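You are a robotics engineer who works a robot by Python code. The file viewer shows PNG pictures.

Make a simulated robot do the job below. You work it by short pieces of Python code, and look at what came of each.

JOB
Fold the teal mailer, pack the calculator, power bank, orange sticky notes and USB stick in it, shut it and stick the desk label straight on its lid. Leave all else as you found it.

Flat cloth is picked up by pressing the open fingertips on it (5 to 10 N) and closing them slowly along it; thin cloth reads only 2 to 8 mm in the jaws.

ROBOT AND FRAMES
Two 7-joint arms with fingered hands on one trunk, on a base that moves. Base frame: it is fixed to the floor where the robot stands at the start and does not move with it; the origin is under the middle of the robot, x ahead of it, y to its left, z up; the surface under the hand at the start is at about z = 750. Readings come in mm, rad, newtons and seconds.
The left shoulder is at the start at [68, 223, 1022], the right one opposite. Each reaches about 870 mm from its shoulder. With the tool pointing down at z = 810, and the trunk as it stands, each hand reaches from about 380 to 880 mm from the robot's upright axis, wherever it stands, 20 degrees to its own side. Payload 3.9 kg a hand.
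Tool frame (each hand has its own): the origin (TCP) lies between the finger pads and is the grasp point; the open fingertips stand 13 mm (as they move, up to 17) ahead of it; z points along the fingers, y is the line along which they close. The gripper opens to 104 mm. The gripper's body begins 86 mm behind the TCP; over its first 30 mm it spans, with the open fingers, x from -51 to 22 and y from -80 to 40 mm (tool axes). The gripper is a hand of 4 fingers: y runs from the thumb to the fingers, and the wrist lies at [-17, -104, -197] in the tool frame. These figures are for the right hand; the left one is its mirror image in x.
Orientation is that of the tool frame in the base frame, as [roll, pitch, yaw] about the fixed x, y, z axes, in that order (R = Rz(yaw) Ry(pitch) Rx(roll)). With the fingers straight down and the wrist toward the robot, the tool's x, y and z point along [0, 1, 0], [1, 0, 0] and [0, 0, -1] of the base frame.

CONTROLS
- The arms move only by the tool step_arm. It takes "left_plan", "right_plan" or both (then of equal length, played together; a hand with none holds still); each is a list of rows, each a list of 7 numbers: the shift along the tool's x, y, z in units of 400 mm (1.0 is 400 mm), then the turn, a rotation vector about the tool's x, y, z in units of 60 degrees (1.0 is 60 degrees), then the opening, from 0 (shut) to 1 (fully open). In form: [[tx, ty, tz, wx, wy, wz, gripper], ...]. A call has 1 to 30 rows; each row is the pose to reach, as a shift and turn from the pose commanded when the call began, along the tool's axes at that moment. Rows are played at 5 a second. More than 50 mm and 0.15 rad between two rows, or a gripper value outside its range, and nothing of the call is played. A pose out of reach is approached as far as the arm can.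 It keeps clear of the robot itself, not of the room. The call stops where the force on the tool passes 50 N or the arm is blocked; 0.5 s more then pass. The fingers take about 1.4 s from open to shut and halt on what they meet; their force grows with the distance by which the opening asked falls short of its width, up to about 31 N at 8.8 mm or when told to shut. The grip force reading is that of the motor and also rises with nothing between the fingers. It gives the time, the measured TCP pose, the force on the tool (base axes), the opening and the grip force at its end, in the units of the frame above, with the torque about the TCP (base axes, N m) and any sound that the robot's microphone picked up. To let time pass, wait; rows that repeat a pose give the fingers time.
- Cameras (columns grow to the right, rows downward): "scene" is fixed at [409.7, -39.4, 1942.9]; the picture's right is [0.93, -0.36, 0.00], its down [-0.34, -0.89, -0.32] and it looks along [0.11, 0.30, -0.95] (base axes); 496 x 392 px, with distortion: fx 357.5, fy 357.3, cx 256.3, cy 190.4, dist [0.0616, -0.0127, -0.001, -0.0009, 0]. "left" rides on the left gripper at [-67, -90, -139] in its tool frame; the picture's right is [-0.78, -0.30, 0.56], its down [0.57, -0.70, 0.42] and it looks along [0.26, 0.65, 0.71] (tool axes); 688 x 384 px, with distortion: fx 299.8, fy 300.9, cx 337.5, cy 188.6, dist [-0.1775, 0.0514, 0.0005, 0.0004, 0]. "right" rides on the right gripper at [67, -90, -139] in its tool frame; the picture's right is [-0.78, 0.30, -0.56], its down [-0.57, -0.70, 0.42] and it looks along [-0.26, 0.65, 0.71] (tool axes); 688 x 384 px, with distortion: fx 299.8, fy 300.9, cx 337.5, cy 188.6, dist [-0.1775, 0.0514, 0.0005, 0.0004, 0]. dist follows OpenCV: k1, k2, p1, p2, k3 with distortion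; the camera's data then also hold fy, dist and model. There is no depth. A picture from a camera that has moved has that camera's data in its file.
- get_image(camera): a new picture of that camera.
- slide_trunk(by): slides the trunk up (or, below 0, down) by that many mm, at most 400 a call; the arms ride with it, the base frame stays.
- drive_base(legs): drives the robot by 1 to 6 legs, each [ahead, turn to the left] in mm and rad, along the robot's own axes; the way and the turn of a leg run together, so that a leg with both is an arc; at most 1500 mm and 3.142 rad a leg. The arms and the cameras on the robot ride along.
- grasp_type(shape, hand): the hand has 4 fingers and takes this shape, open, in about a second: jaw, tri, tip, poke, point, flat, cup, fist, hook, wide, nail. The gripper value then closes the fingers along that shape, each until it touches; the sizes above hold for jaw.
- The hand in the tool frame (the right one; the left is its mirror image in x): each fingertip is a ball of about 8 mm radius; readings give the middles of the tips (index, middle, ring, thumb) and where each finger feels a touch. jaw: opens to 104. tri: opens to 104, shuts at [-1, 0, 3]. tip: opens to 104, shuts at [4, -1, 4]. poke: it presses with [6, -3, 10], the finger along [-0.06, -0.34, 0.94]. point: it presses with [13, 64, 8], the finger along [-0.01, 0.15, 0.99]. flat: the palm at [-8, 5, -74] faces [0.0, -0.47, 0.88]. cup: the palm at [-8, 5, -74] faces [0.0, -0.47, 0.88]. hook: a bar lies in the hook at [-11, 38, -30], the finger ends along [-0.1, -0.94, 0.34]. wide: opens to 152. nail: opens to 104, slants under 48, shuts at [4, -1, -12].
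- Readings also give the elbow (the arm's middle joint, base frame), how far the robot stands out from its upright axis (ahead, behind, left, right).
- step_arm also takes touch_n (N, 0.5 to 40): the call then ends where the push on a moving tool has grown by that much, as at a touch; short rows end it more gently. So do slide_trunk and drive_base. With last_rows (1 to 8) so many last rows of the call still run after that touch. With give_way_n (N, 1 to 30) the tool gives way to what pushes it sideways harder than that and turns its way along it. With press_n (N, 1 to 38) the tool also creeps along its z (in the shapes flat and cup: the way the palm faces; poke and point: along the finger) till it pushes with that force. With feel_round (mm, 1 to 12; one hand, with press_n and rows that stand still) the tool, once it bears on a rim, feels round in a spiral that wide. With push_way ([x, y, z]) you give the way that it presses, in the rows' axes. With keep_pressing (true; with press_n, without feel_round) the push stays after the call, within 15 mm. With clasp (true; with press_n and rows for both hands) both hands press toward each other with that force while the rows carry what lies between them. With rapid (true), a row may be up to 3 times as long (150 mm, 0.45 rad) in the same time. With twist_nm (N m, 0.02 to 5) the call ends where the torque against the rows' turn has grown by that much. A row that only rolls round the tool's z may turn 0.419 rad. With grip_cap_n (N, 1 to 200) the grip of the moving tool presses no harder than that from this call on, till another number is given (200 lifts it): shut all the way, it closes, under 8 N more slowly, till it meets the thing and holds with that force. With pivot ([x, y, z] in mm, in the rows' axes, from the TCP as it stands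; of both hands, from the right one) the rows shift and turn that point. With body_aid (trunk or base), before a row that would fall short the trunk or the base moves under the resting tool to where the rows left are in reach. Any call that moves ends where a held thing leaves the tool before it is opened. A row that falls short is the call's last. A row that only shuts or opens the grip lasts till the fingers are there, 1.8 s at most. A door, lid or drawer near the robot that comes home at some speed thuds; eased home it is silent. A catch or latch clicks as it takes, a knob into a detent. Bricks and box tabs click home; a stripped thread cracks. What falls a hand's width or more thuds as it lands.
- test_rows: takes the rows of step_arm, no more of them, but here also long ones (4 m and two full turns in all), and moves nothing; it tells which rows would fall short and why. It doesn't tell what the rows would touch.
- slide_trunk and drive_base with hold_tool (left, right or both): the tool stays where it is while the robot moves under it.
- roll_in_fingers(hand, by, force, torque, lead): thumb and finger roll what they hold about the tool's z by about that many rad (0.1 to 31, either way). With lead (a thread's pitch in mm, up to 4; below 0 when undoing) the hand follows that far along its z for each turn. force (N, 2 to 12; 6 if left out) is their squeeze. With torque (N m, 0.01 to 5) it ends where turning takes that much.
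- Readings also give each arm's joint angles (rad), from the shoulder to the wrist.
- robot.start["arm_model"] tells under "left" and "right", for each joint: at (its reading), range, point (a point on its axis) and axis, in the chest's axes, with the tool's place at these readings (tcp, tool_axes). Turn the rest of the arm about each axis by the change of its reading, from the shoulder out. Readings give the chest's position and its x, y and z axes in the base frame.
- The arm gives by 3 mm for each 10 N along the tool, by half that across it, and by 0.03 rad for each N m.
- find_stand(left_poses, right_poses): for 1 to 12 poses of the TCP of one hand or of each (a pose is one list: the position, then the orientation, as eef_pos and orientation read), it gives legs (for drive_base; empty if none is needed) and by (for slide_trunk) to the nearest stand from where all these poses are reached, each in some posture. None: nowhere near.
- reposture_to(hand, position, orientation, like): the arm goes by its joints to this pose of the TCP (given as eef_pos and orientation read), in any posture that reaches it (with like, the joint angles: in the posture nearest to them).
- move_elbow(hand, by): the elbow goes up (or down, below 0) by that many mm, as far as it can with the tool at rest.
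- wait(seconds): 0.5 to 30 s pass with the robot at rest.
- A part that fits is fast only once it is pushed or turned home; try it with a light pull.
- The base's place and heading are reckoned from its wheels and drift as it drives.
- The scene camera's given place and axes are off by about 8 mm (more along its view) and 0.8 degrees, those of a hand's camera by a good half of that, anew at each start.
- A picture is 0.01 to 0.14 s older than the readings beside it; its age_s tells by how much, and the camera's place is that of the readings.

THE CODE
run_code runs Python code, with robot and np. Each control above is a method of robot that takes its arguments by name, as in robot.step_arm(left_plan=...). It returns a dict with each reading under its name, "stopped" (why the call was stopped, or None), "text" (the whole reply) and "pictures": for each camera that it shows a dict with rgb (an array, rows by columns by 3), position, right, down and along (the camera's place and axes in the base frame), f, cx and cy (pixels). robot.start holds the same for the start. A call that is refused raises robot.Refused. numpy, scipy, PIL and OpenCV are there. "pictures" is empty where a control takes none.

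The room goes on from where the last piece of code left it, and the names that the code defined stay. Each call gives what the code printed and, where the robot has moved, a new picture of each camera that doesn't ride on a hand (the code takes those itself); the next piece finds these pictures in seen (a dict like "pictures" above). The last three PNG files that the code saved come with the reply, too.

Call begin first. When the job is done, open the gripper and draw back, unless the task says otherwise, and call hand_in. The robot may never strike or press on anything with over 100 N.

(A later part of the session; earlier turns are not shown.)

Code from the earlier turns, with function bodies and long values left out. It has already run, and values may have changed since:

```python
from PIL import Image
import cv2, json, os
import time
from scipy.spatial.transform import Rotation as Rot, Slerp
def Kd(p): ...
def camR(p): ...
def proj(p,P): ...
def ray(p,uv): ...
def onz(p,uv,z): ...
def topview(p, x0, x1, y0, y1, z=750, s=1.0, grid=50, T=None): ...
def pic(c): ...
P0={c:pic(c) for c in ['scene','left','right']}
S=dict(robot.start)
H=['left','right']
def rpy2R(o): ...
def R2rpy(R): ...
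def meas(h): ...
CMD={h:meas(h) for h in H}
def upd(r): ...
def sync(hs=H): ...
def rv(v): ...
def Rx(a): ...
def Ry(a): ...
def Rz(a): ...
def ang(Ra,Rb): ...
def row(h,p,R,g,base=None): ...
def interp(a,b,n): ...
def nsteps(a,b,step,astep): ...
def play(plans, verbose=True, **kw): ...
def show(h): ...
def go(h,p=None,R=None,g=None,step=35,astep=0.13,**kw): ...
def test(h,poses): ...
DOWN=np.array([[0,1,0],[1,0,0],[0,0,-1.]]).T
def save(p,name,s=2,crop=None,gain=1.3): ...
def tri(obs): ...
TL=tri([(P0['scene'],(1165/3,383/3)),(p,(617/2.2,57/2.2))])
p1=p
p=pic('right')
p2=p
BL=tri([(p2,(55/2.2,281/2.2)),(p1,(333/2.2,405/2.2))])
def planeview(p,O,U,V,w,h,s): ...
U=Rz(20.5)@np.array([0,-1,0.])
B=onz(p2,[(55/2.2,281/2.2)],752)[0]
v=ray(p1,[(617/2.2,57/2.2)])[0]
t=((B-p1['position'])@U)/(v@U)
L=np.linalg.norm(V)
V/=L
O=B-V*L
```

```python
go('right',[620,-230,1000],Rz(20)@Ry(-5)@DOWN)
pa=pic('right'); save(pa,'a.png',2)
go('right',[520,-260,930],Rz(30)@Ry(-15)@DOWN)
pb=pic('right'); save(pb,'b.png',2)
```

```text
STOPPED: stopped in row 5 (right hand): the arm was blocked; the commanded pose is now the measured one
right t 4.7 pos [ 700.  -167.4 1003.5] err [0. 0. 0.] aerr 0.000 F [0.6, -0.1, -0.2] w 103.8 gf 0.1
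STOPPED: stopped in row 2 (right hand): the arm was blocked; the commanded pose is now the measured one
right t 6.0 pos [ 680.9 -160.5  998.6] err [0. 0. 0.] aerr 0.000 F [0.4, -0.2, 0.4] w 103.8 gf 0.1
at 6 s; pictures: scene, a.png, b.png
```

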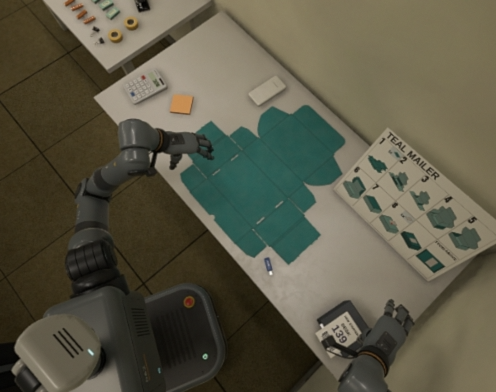

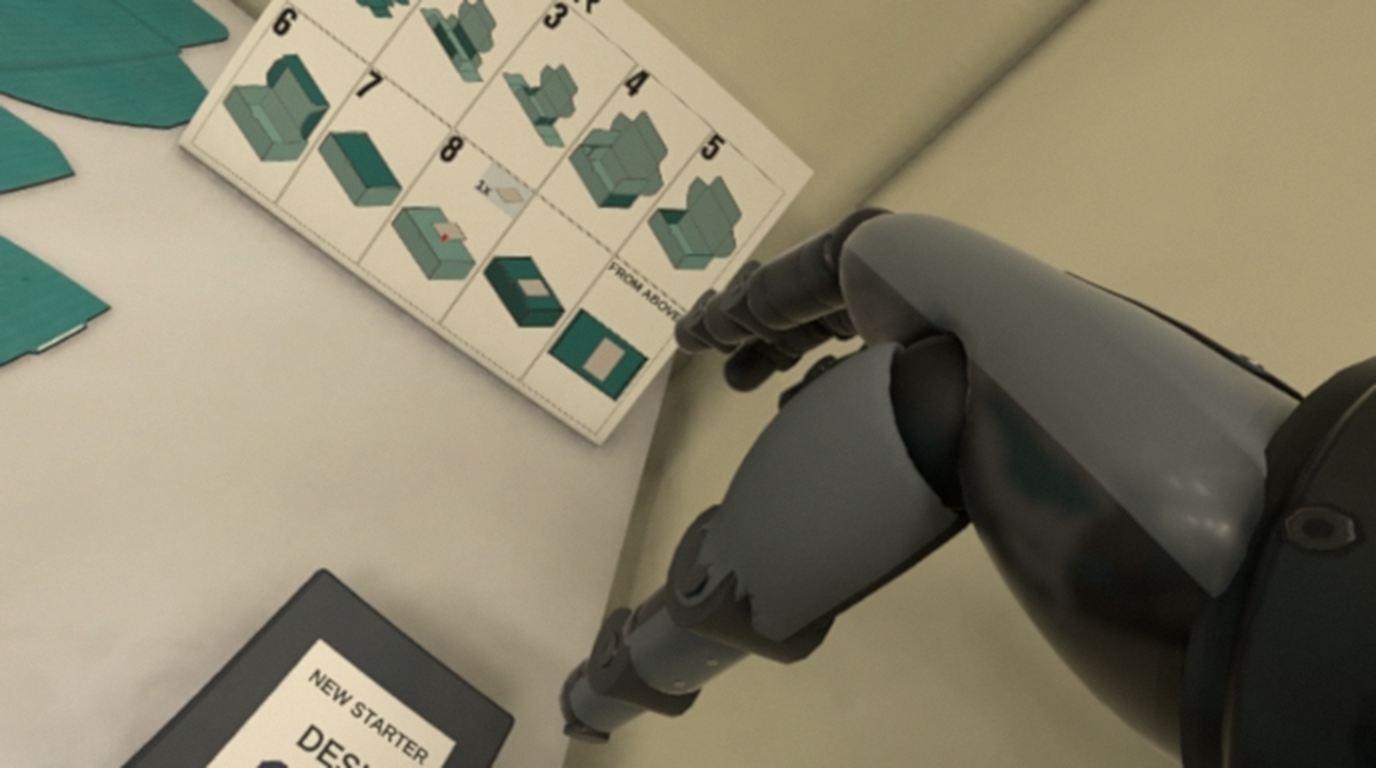

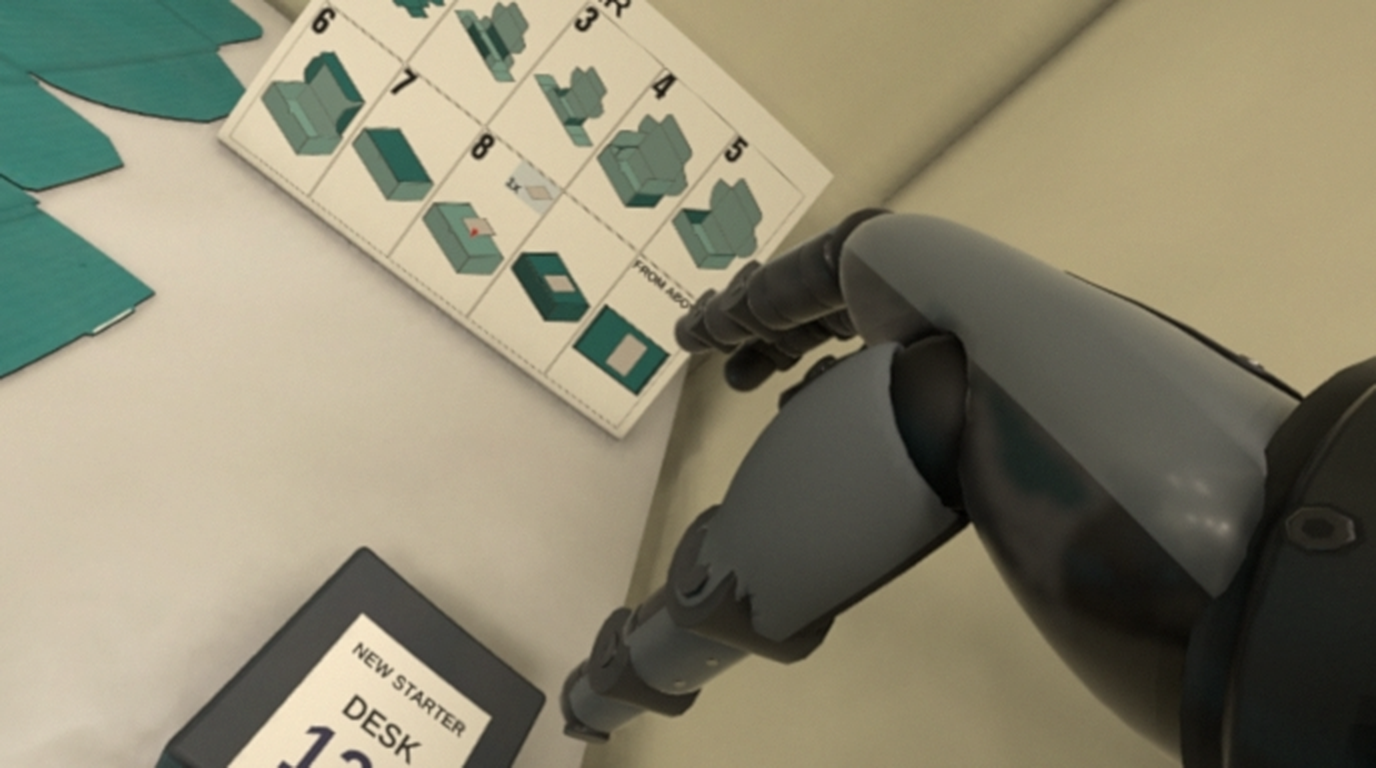

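```python
print(S['right_elbow'],S['right_joint angles'],S['stands out'],S['robot x, y, heading'])
TH=20.5
def toT(p): return Rz(-TH)@np.asarray(p,float)
print('elbow in table axes',toT(S['right_elbow']))
sc=P0['scene']
print('table corners',[toT(x) for x in onz(sc,[(281/3,292/3),(667/3,35/3),(1047/3,1174/3)],750)])
class Halt(Exception): pass
_play=play
def play(plans,ok=False,**kw):
    r=_play(plans,**kw)
    if r['stopped'] and not ok and 'touch_n' not in kw: raise Halt(r['stopped'])
    return r
go('right',[660,-20,1010])
print(S['right_elbow'],toT(S['right_elbow']))
```

```text
[286.3, -428.0, 1088.8] [1.426, 1.236, -1.052, 1.45, -1.62, 0.955, -2.93] [758.0, 235.0, 547.0, 492.0] [-2.4, -1.1, 0.003]
elbow in table axes [ 118.28 -501.16 1088.8 ]
table corners [array([417.799, 806.465, 750.   ]), array([1046.104,  801.662,  750.   ]), array([ 429.563, -522.033,  750.   ])]
right t 7.5 pos [ 660.8  -22.9 1008.9] err [ 0.8 -2.9 -1.1] aerr 0.000 F [0.3, -0.3, 0.0] w 103.8 gf 0.1
[330.5, -361.9, 1111.7] [ 182.83  -454.725 1111.7  ]
at 8 s; pictures: scene
```

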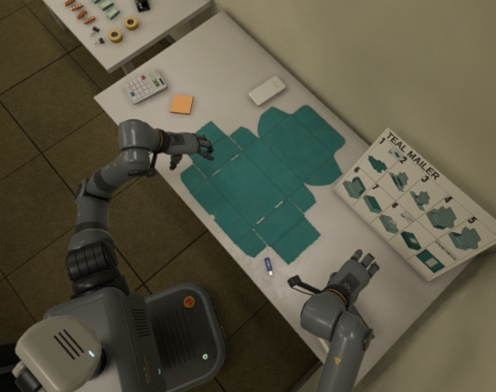

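```python
TT=np.eye(4); TT[:3,:3]=Rz(TH)
sc=pic('scene')
topview(sc,-700,1100,-700,1400,z=0,s=0.55,grid=100,T=TT).save('a.png')
topview(sc,-700,1100,-700,1400,z=900,s=0.55,grid=100,T=TT).save('b.png')
print([toT(x) for x in onz(sc,[(660/3,980/3),(560/3,852/3),(675/3,1080/3)],250)])
```

```text
[array([ 208.513, -122.774,  250.   ]), array([209.115, 117.86 , 250.   ]), array([ 141.711, -238.455,  250.   ])]
at 8 s; pictures: a.png, b.png
```

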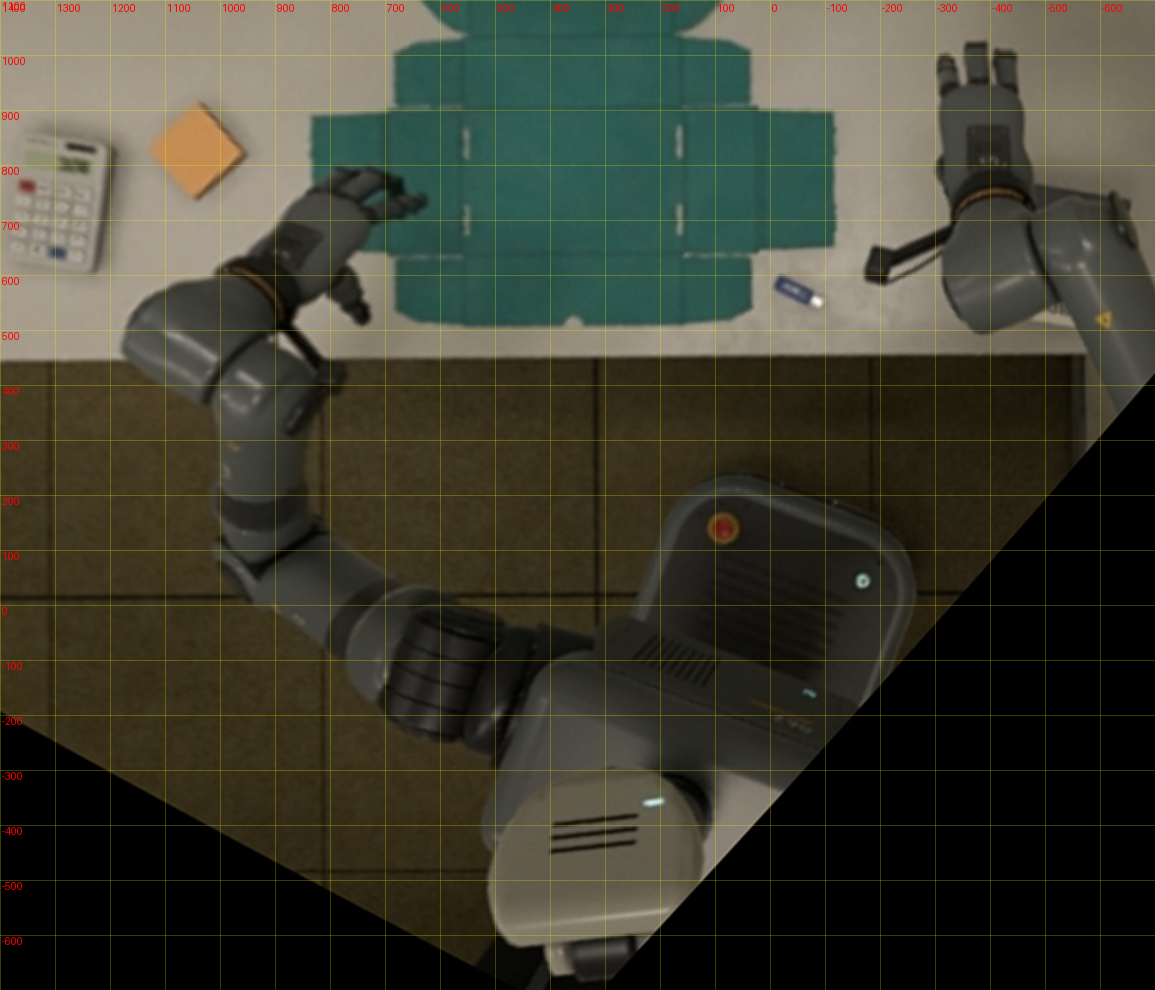

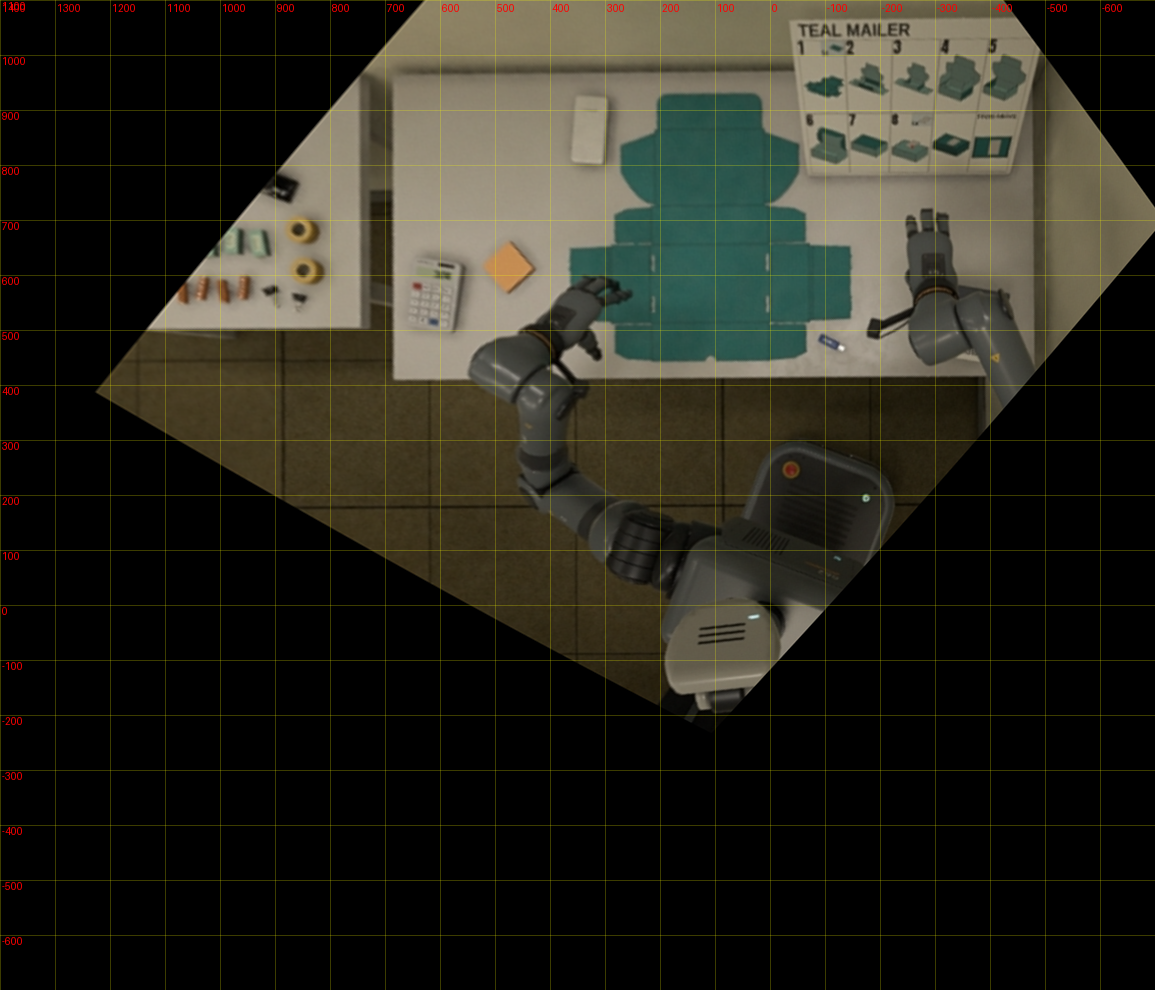

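```python
AM=robot.start['arm_model']
def chest():
    return np.array(S['chest position'],float), np.array(S['chest axes'],float).T
def fk(h,q,ch=None):
    m=AM[h]; R=np.eye(3); t=np.zeros(3); pts=[];axs=[]
    for i in range(7):
        a=np.array(m['axis'][i]);a=a/np.linalg.norm(a); p=np.array(m['point'][i])
        pts.append(R@p+t); axs.append(R@a)
        Ri=rv(a*(q[i]-m['at'][i])); t=R@(p-Ri@p)+t; R=R@Ri
    cp,cR=ch or chest()
    P=cR@(R@np.array(m['tcp'])+t)+cp; RR=cR@R@np.array(m['tool_axes']).T
    return P,RR,np.array(pts)@cR.T+cp,np.array(axs)@cR.T
for h in H:
    P,RR,pts,axs=fk(h,S[h+'_joint angles']); print(P,S[h+'_eef_pos'],pts[3],S[h+'_elbow'])
go('left',[560,300,1000],DOWN)
print(S['left_elbow'],S['left_joint angles'],S['stands out'])
go('right',[560,-60,1010],Rz(10)@Ry(-20)@DOWN)
print(S['right_elbow'],toT(S['right_elbow']),S['right_joint angles'],S['stands out'])
```

```text
[380.684 439.081 953.507] [381.1, 439.1, 955.2] [ 60.001 471.711 872.069] [60.5, 473.0, 872.5]
[ 660.132  -23.505 1006.784] [660.8, -22.9, 1008.9] [ 333.171 -362.023 1109.318] [330.5, -361.9, 1111.7]
left t 9.5 pos [558.4 303.4 999.1] err [-1.6  3.4 -0.9] aerr 0.001 F [-0.6, -0.1, 0.7] w 103.8 gf 0.0
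[193.8, 492.3, 1033.2] [0.733, 1.424, -0.251, 2.098, 1.299, -1.518, 0.766] [738.0, 235.0, 565.0, 432.0]
right t 10.9 pos [ 561.3  -63.  1007.7] err [ 1.3 -3.  -2.3] aerr 0.005 F [0.4, -0.2, 0.3] w 103.8 gf 0.2
[273.9, -427.7, 1126.4] [ 106.771 -496.536 1126.4  ] [1.59, 1.281, -1.072, 2.028, -2.026, 1.194, -2.075] [636.0, 235.0, 565.0, 491.0]
at 11 s; pictures: scene
```

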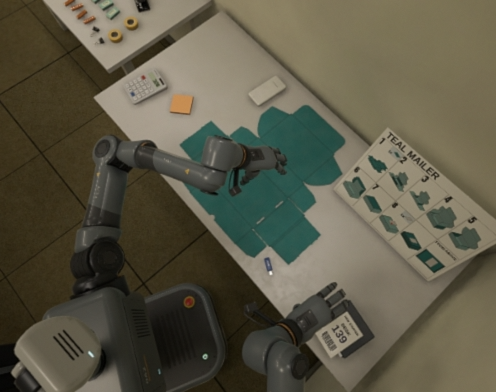

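```python
r=upd(robot.drive_base(legs=[[0,np.radians(65.3)],[222,0],[0,-np.radians(45)],[-80,0]]))
sync(); print(r['text'])
```

```text
t: 18.5
left_eef_pos: [430.8, 660.0, 1001.6]
left_orientation: [-3.141, 0.001, 1.945]
left_wrist_force: [0.2, 0.1, -0.1]
left_ft_torque: [0.0, -0.04, -0.01]
left_grip_width: 103.8
left_gripper_force: 0.1
left_shape: jaw
left_fingertips: [[-12.4, 60.0, 3.9], [11.2, 60.9, 4.0], [35.0, 60.2, -0.5], [-0.2, -59.6, 0.4]]
left_joint angles: [0.733, 1.424, -0.25, 2.098, 1.3, -1.518, 0.766]
left_elbow: [27.1, 702.1, 1033.3]
right_eef_pos: [565.1, 319.3, 1009.8]
right_orientation: [2.791, -0.004, 2.117]
right_wrist_force: [-0.4, 0.2, 0.5]
right_ft_torque: [-0.02, -0.03, -0.01]
right_grip_width: 103.8
right_gripper_force: 0.1
right_shape: jaw
right_fingertips: [[12.3, 58.9, 2.8], [-10.5, 60.2, 3.8], [-34.7, 59.6, 0.0], [0.1, -60.0, 0.3]]
right_joint angles: [1.592, 1.276, -1.072, 2.025, -2.025, 1.201, -2.07]
right_elbow: [433.2, -121.0, 1126.6]
trunk travel left (down, up): [-478.0, 462.0]
robot x, y, heading: [19.0, 175.1, 0.374]
stands out: [635.0, 236.0, 565.0, 490.0]
chest position: [22.1, 174.8, 1026.0]
chest axes: [[0.9308, 0.3656, 0.0014], [-0.3656, 0.9308, 0.0], [-0.0013, -0.0005, 1.0]]
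stops so far: 2
at 19 s; pictures: scene
```

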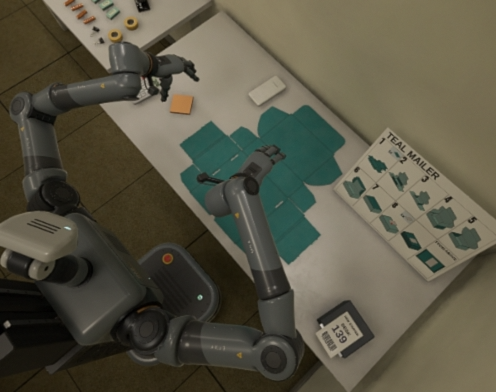

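```python
RT=Rz(TH)
def meas(h): return RT.T@np.array(S[h+'_eef_pos'],float), RT.T@rpy2R(S[h+'_orientation'])
def chest(): return RT.T@np.array(S['chest position'],float), RT.T@np.array(S['chest axes'],float).T
def force(h): return RT.T@np.array(S[h+'_wrist_force'],float)
def elbow(h): return RT.T@np.array(S[h+'_elbow'],float)
def tips(h):
    p,R=meas(h); return np.array(S[h+'_fingertips'])@R.T+p
CAL={c:np.zeros(6) for c in ['left','right','scene']}
def applycal(p,cal=None):
    cal=CAL[p['name']] if cal is None else cal
    q=dict(p); M=p['M0']  # rows: camera axes
    q['position']=p['pos0']+M.T@cal[:3]
    M2=rv(cal[3:]/1000.).T@M
    q['right'],q['down'],q['along']=M2
    return q
def wrap(p,c):
    p=dict(p); p['name']=c; p['M0']=camR(p)@RT; p['pos0']=RT.T@p['position']
    return applycal(p)
def pic(c):
    r=robot.get_image(camera=c); return wrap(r['pictures'][c],c)
def show(h):
    p,R=meas(h)
    print(h,'t',S['t'],'pos',p.round(1),'err',(p-CMD[h][0]).round(1),'aerr %.3f'%ang(R,CMD[h][1]),'F',force(h).round(1),'w',S[h+'_grip_width'],'gf',S[h+'_gripper_force'],'elb',elbow(h).round(0))
def wait(s=0.5): return upd(robot.wait(seconds=s))
sync()
show('left');show('right')
CP=[]
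go('left',[560,600,1000],DOWN)
for p,R in [([640,60,930],DOWN),([600,0,900],Rz(20)@Ry(10)@DOWN),([700,120,900],Rz(-20)@Ry(0)@DOWN)]:
    print(test('right',[(np.array(p,float),R)]).split('\n')[0])
```

```text
left t 18.5 pos [ 634.7  467.3 1001.6] err [0. 0. 0.] aerr 0.000 F [ 0.2  0.  -0.1] w 103.8 gf 0.1 elb [ 271.  648. 1033.]
right t 18.5 pos [ 641.1  101.2 1009.8] err [0. 0. 0.] aerr 0.000 F [-0.3  0.3  0.5] w 103.8 gf 0.1 elb [ 363. -265. 1127.]
left t 20.0 pos [558.6 600.1 998.5] err [-1.4  0.1 -1.5] aerr 0.004 F [-0.4  1.1  0.3] w 103.8 gf 0.1 elb [174. 669. 985.]
every row is in reach
every row is in reach
every row is in reach
at 20 s; pictures: scene
```

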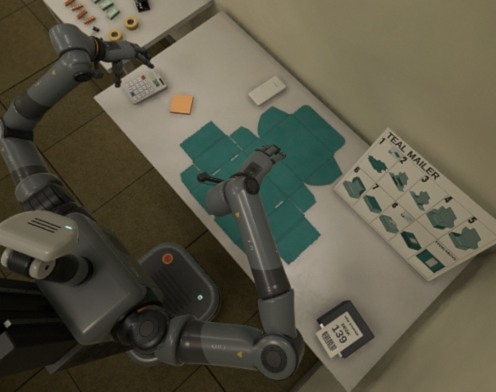

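```python
def settle(h):
    wait(0.5)
def sheet(ps,name,cols=2,gain=1.3):
    rows=(len(ps)+cols-1)//cols
    im=Image.new('RGB',(688*cols,384*rows))
    for i,p in enumerate(ps):
        a=p if isinstance(p,np.ndarray) else np.clip(p['rgb']*gain,0,255).astype(np.uint8)
        im.paste(Image.fromarray(a),((i%cols)*688,(i//cols)*384))
    im.save(name)
CPR=[]
for p,R in [([600,60,950],DOWN),([560,0,880],Rz(20)@DOWN),([640,-30,900],Rz(50)@DOWN),([680,120,900],Rz(-15)@Ry(10)@DOWN),([720,60,930],Rz(20)@Ry(10)@DOWN),([520,60,860],Rz(5)@Ry(-10)@DOWN)]:
    t=test('right',[(np.array(p,float),R)]).split('\n')[0]
    if 'every' not in t: print(t); continue
    go('right',p,R); wait(0.5); CPR.append(pic('right'))
sheet(CPR,'a.png')
```

```text
right t 21.2 pos [601.6  60.2 949.4] err [ 1.6  0.2 -0.6] aerr 0.006 F [0.4 0.  0.4] w 103.8 gf 0.0 elb [ 360. -269. 1120.]
right t 22.8 pos [561.5  -1.6 879.1] err [ 1.5 -1.6 -0.9] aerr 0.005 F [-0.7  0.4  0.2] w 103.8 gf 0.1 elb [ 269. -329. 1108.]
right hand would fall short: row 1 (row 1: joint 7 at its end (1 is at the shoulder); short by 48.0 mm and 0.279 rad; another posture of the arm reaches the last pose; with body_aid the robot looks for a place from which the rows are in reach)
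right t 24.8 pos [683.4 119.3 901. ] err [ 3.4 -0.7  1. ] aerr 0.001 F [-0.2  1.1  0.4] w 103.8 gf 0.1 elb [ 440. -172. 1098.]
right t 26.9 pos [723.3  60.2 928.3] err [ 3.3  0.2 -1.7] aerr 0.006 F [-0.9 -0.  -0.2] w 103.8 gf 0.0 elb [ 421. -216. 1083.]
right t 29.2 pos [520.4  60.1 859.3] err [ 0.4  0.1 -0.7] aerr 0.008 F [-0.3 -0.5  0.1] w 103.8 gf 0.0 elb [ 328. -305. 1092.]
at 30 s; pictures: scene, a.png
```

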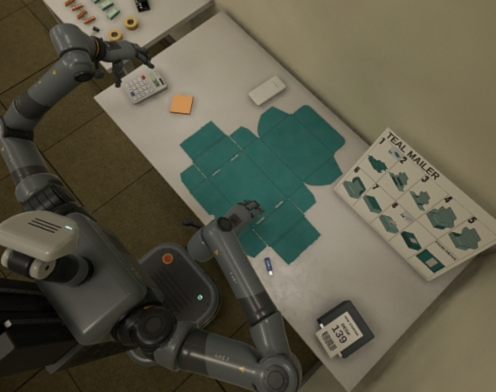

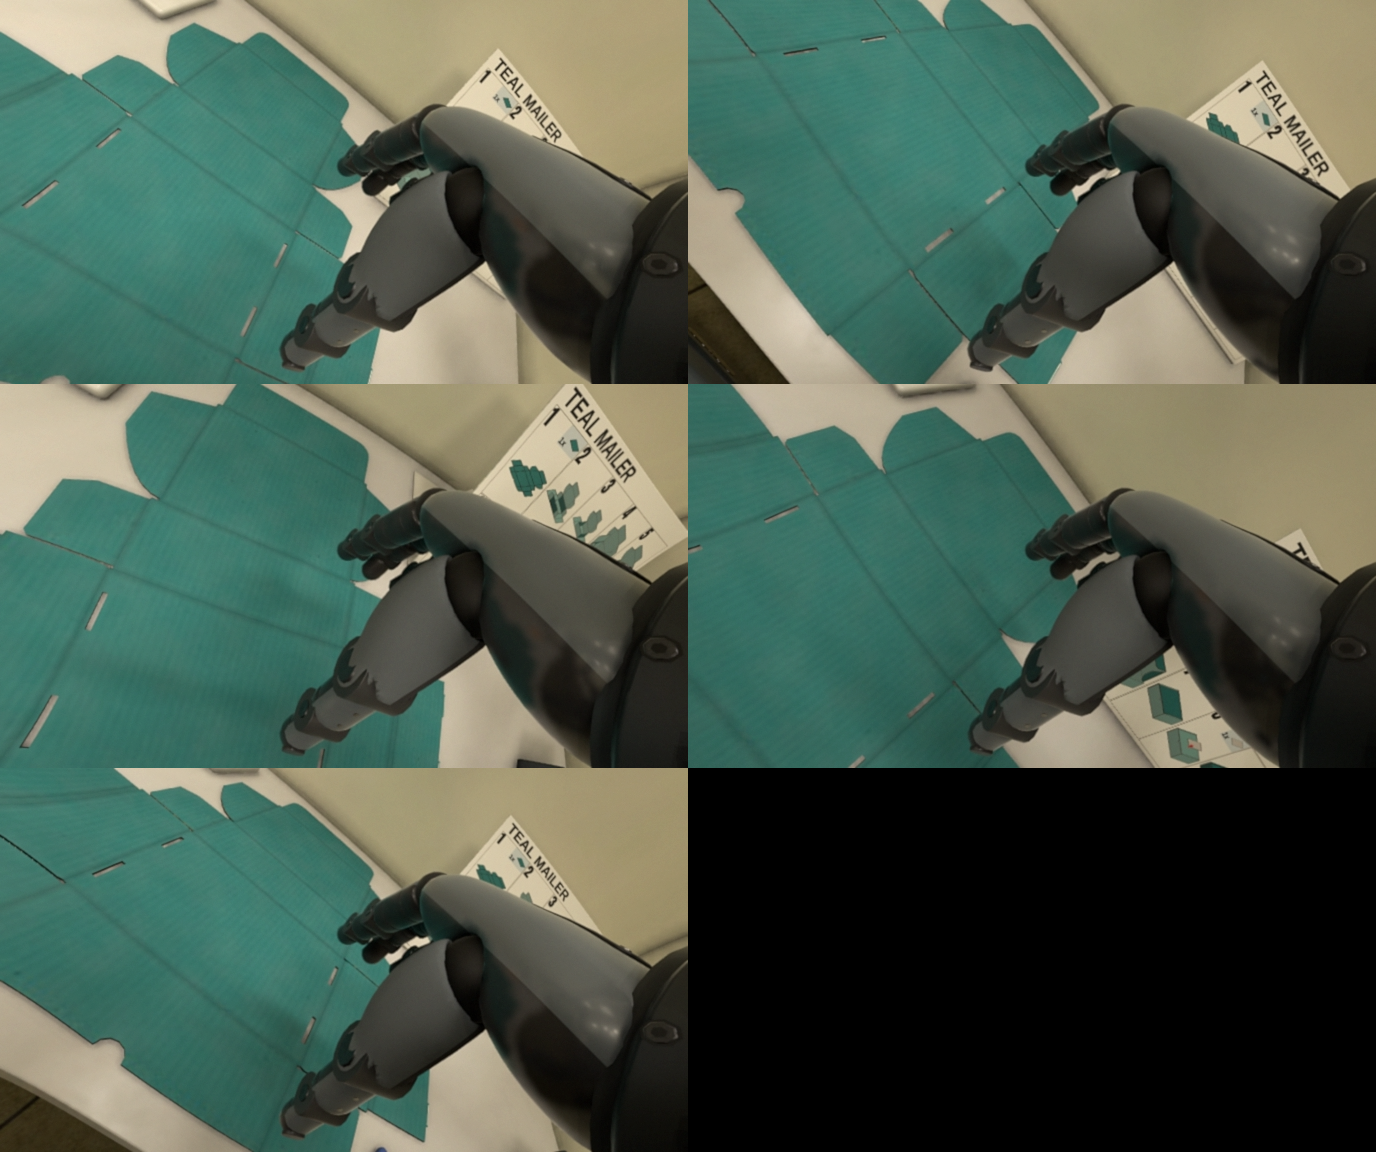

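```python
def reach(h,p,R):
    t=test(h,[(np.array(p,float),R)]).split('\n')[0]
    if 'every' not in t: print(t); return False
    return True
for p,R in [([560,130,950],Rz(-40)@Ry(15)@DOWN),([620,-50,1000],Rz(10)@Ry(15)@DOWN)]:
    if reach('right',p,R): go('right',p,R); wait(0.5); CPR.append(pic('right'))
go('right',[620,-140,1000],DOWN)
CPL=[]
for p,R in [([600,260,950],DOWN),([560,320,880],Rz(-20)@DOWN),([680,200,900],Rz(15)@Ry(10)@DOWN),([720,260,930],Rz(-20)@Ry(10)@DOWN),([520,260,860],Rz(-5)@Ry(-10)@DOWN),([560,190,950],Rz(40)@Ry(15)@DOWN),([620,370,1000],Rz(-10)@Ry(15)@DOWN)]:
    if reach('left',p,R): go('left',p,R); wait(0.5); CPL.append(pic('left'))
sheet(CPR[-2:]+CPL,'a.png')
```

```text
right t 31.5 pos [561.9 130.3 949.8] err [ 1.9  0.3 -0.2] aerr 0.004 F [-0.2  0.5 -0.4] w 103.8 gf 0.1 elb [ 425. -183. 1125.]
right t 33.8 pos [621.9 -51.3 995.7] err [ 1.9 -1.3 -4.3] aerr 0.003 F [0.3 0.2 0.7] w 103.8 gf 0.0 elb [ 329. -294. 1119.]
right t 35.4 pos [ 620.7 -141.1  998. ] err [ 0.7 -1.1 -2. ] aerr 0.006 F [-0.3 -0.1  0. ] w 103.8 gf 0.0 elb [ 228. -332. 1132.]
left t 37.9 pos [599.7 257.4 948. ] err [-0.3 -2.6 -2. ] aerr 0.004 F [-0.4  0.   0.3] w 103.8 gf 0.0 elb [ 374.  575. 1015.]
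left t 39.4 pos [558.4 320.5 877.9] err [-1.6  0.5 -2.1] aerr 0.006 F [-0.4  1.   0.2] w 103.8 gf 0.1 elb [ 261.  651. 1005.]
left t 41.4 pos [680.7 199.6 898.2] err [ 0.7 -0.4 -1.8] aerr 0.006 F [-0.4  0.3 -0.1] w 103.8 gf 0.1 elb [ 432.  481. 1000.]
left t 43.4 pos [721.6 259.6 928.4] err [ 1.6 -0.4 -1.6] aerr 0.005 F [-0.9  0.   0.3] w 103.8 gf 0.1 elb [ 420.  519. 1014.]
left t 46.1 pos [520.6 261.4 859.7] err [ 0.6  1.4 -0.3] aerr 0.005 F [-0.3  0.3 -0.1] w 103.9 gf 0.1 elb [224. 388. 743.]
left hand would fall short: row 1 (row 1: the arm would meet the robot's body; short by 100.0 mm and 0.733 rad; another posture of the arm reaches the last pose; with body_aid the robot looks for a place from which the rows are in reach)
left hand would fall short: row 1 (row 1: the arm would meet the robot's body; short by 171.0 mm and 0.367 rad; another posture of the arm reaches the last pose; with body_aid the robot looks for a place from which the rows are in reach)
at 47 s; pictures: scene, a.png
```

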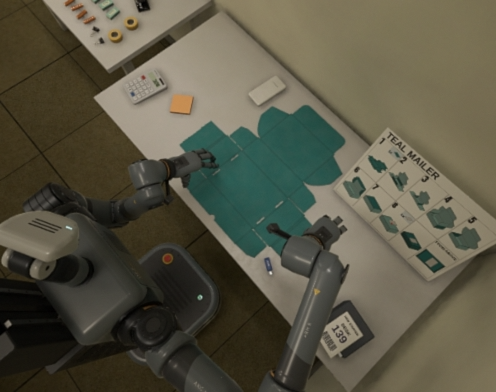

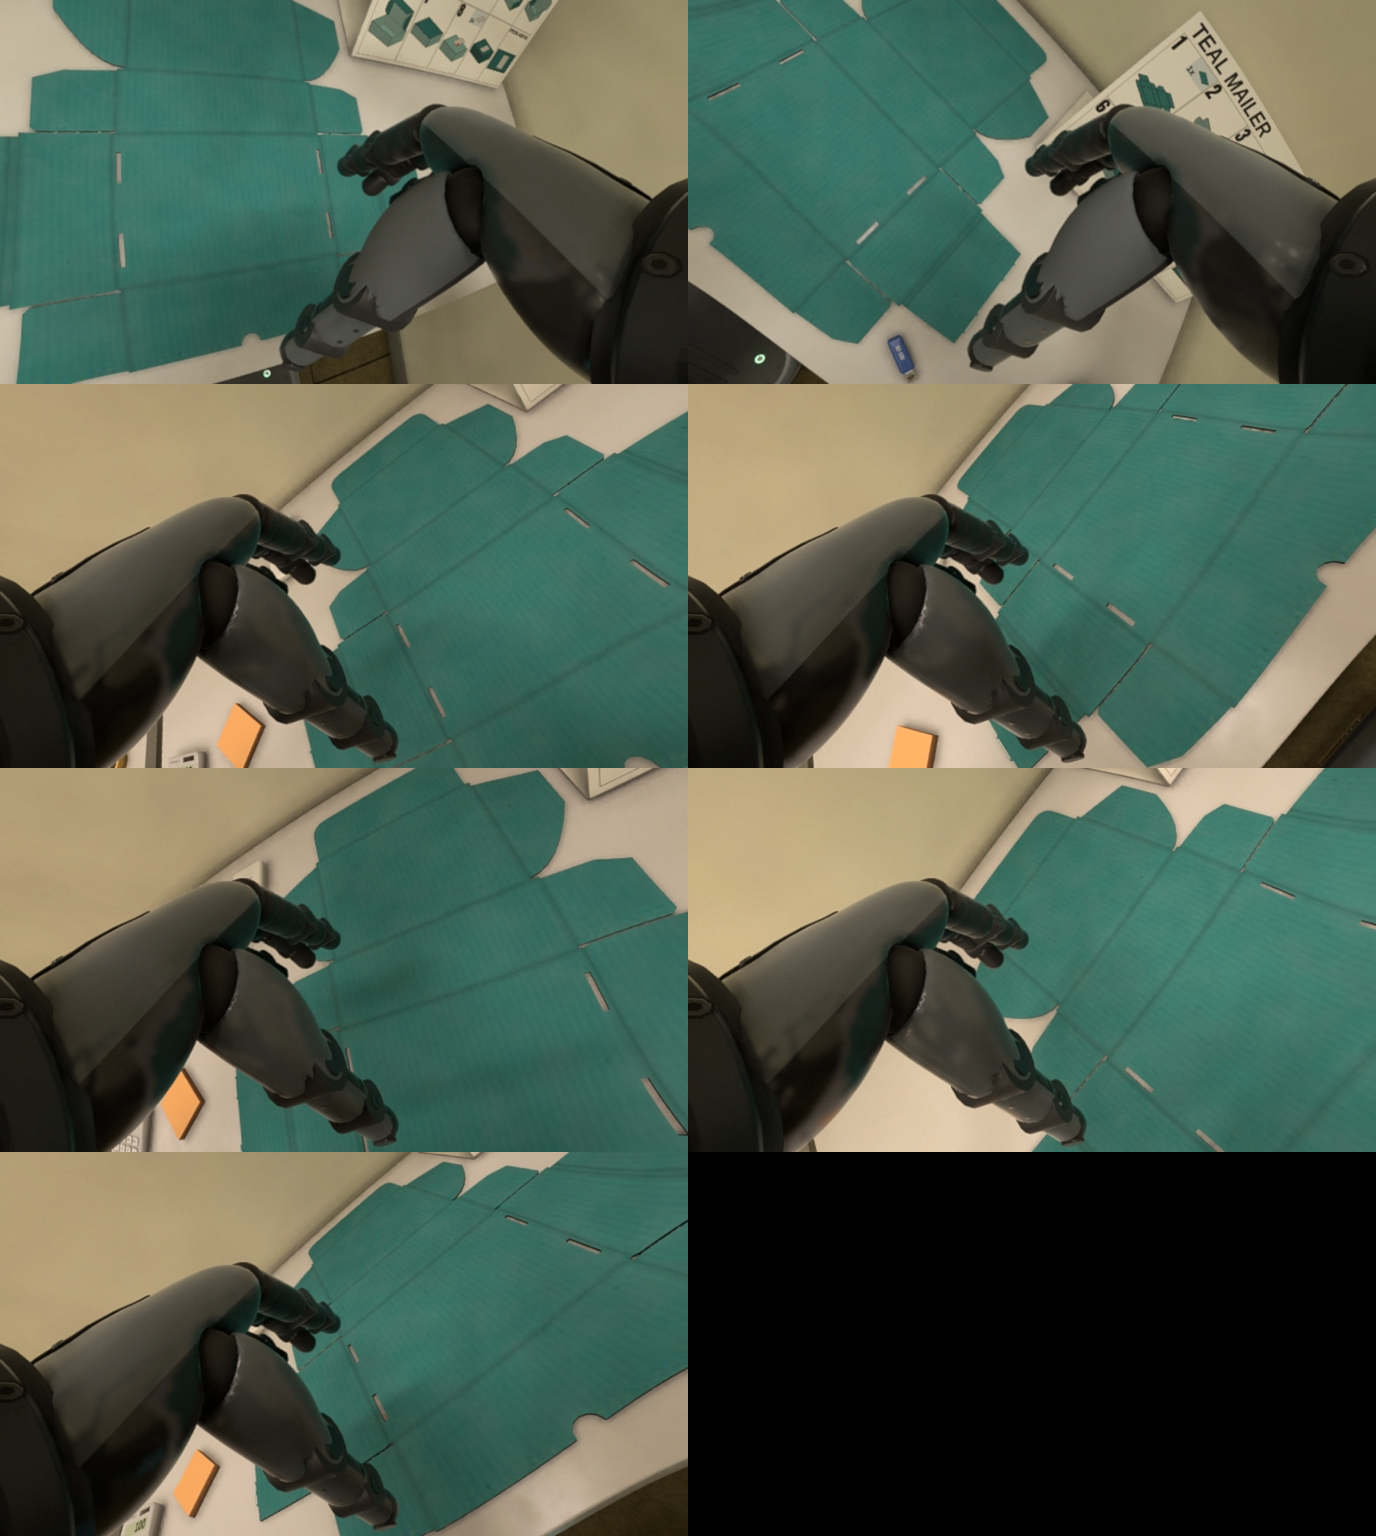

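```python
from scipy.optimize import least_squares
RNG=np.array(AM['left']['range'])
def ik1(h,p,R,q0,ch=None,it=60,null=0.0):
    q=np.array(q0,float); ch=ch or chest()
    mid=RNG.mean(1); half=(RNG[:,1]-RNG[:,0])/2
    for k in range(it):
        P,RR,pts,axs=fk(h,q,ch)
        e=np.r_[(p-P)/300,Rot.from_matrix(R@RR.T).as_rotvec()]
        J=np.r_[np.cross(axs,P-pts).T/300,axs.T]
        Ji=J.T@np.linalg.inv(J@J.T+1e-3*np.eye(6))
        dq=Ji@e
        if null and k<it-8:
            u=(q-mid)/half; dq+=(np.eye(7)-np.linalg.pinv(J)@J)@(-null*u**5)
        elif np.linalg.norm(e)<1e-4: break
        m=np.abs(dq).max()
        if m>0.4: dq*=0.4/m
        q=np.clip(q+dq,RNG[:,0],RNG[:,1])
    P,RR,pts,axs=fk(h,q,ch)
    return q,np.linalg.norm(P-p)+300*ang(R,RR),pts
def margin(q): return float(np.min(np.minimum(q-RNG[:,0],RNG[:,1]-q)))
def iks(h,p,R,n=24,ch=None,seed=0):
    rs=np.random.RandomState(seed); out=[]
    for i in range(n):
        q0=rs.uniform(RNG[:,0],RNG[:,1])*0.8; q0[3]=1.5
        q,e,pts=ik1(h,np.array(p,float),R,q0,ch,it=60,null=0.3)
        if e<3 and not any(np.abs(q-o[0]).max()<0.5 for o in out): out.append((q,pts))
    out.sort(key=lambda o:-margin(o[0]))
    return out
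def piks(h,p,R,**k):
    o=iks(h,p,R,**k)
    for q,pts in o: print(q.round(2),'m %.2f'%margin(q),'elb',pts[3].round(0),'wr',pts[5].round(0))
    return o
print(S['left_joint angles'],S['right_joint angles'])
t0=time.time()
o=piks('left',[620,456,1000],DOWN);print();o=piks('right',[620,-140,1000],DOWN);print(time.time()-t0)
```

```text
[0.169, 0.087, -0.583, 2.51, -0.26, -1.869, 0.407] [1.344, 1.794, -1.007, 1.847, -1.492, 1.201, -2.662]
[-0.34  2.15  0.62  2.09  1.71 -0.98  0.8 ] m 0.42 elb [ 193.  615. 1186.] wr [ 516.  473. 1197.]
[ 0.88  1.67 -0.47  2.18  1.46 -1.32  0.83] m 0.34 elb [ 231.  653. 1092.] wr [ 516.  473. 1197.]
[ 1.52  1.76 -1.19  1.83 -1.48  1.18 -2.68] m 0.32 elb [ 225.  643. 1135.] wr [ 516.  473. 1197.]
[ 2.42 -0.36  2.2   2.2   1.77  1.32  1.77] m 0.04 elb [ 339.  168. 1176.] wr [ 516.  473. 1197.]

[-0.27  2.09  0.56  2.12  1.68 -1.03  0.83] m 0.39 elb [ 200. -312. 1175.] wr [ 516. -157. 1197.]
[ 1.01  1.74 -0.62  1.83 -1.54  1.28 -2.65] m 0.35 elb [ 238. -338. 1110.] wr [ 516. -157. 1196.]
[ 1.51  1.81 -1.18  1.86 -1.48  1.19 -2.66] m 0.34 elb [ 228. -332. 1136.] wr [ 516. -157. 1196.]
[ 0.78  1.72 -0.37  2.2   1.48 -1.31  0.85] m 0.31 elb [ 233. -342. 1096.] wr [ 516. -157. 1197.]
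[ 2.43 -0.36  2.19  2.23  1.77  1.32  1.77] m 0.04 elb [ 338.  148. 1178.] wr [ 516. -157. 1197.]
2.08554744720459
at 47 s; pictures: none, as the robot has not moved
```

```python
def repos(h,p,R,like=None):
    kw={} if like is None else {'like':[float(x) for x in like]}
    r=upd(robot.reposture_to(hand=h,position=[float(x) for x in RT@np.array(p,float)],orientation=[float(x) for x in R2rpy(RT@R)],**kw))
    CMD[h]=(np.array(p,float),R)
    if r['stopped']: sync([h]); print(r['text']); raise Halt(r['stopped'])
    show(h); print('  q',S[h+'_joint angles'])
go('left',[560,300,900])
repos('left',[620,400,1000],DOWN,[0.5,1.8,-0.1,2.15,1.55,-1.2,0.83])
for p,R in [([620,370,1000],Rz(-10)@Ry(15)@DOWN),([580,200,950],Rz(40)@Ry(15)@DOWN)]:
    if reach('left',p,R): go('left',p,R); wait(0.5); CPL.append(pic('left'))
go('left',[620,456,1000],DOWN)
topview(CPR[6],430,1050,-170,490,z=752,s=2).save('a.png')
topview(CPL[-1],430,1050,-170,490,z=752,s=2).save('b.png')
```

```text
left t 47.5 pos [560.1 300.8 898.8] err [ 0.1  0.8 -1.2] aerr 0.003 F [-0.8  0.2  0.4] w 103.9 gf 0.0 elb [282. 403. 765.]
left t 50.4 pos [ 620.5  400.9 1000.4] err [0.5 0.9 0.4] aerr 0.004 F [-0.1 -0.1 -0.7] w 103.9 gf 0.0 elb [ 279.  644. 1065.]
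  q [0.977, 1.477, -0.508, 2.218, 1.34, -1.487, 0.962]
left t 51.4 pos [622.8 370.3 998.3] err [ 2.8  0.3 -1.7] aerr 0.005 F [ 0.  -0.9  0.3] w 103.9 gf 0.0 elb [ 341.  610. 1055.]
left t 53.8 pos [579.2 198.3 949.6] err [-0.8 -1.7 -0.4] aerr 0.006 F [-0.2 -0.2 -0.2] w 103.9 gf 0.1 elb [ 412.  512. 1135.]
left t 56.5 pos [ 620.2  457.3 1000.9] err [0.2 1.3 0.9] aerr 0.006 F [-0.  -0.3  0.7] w 103.9 gf 0.0 elb [ 212.  647. 1135.]
at 57 s; pictures: scene, a.png, b.png
```

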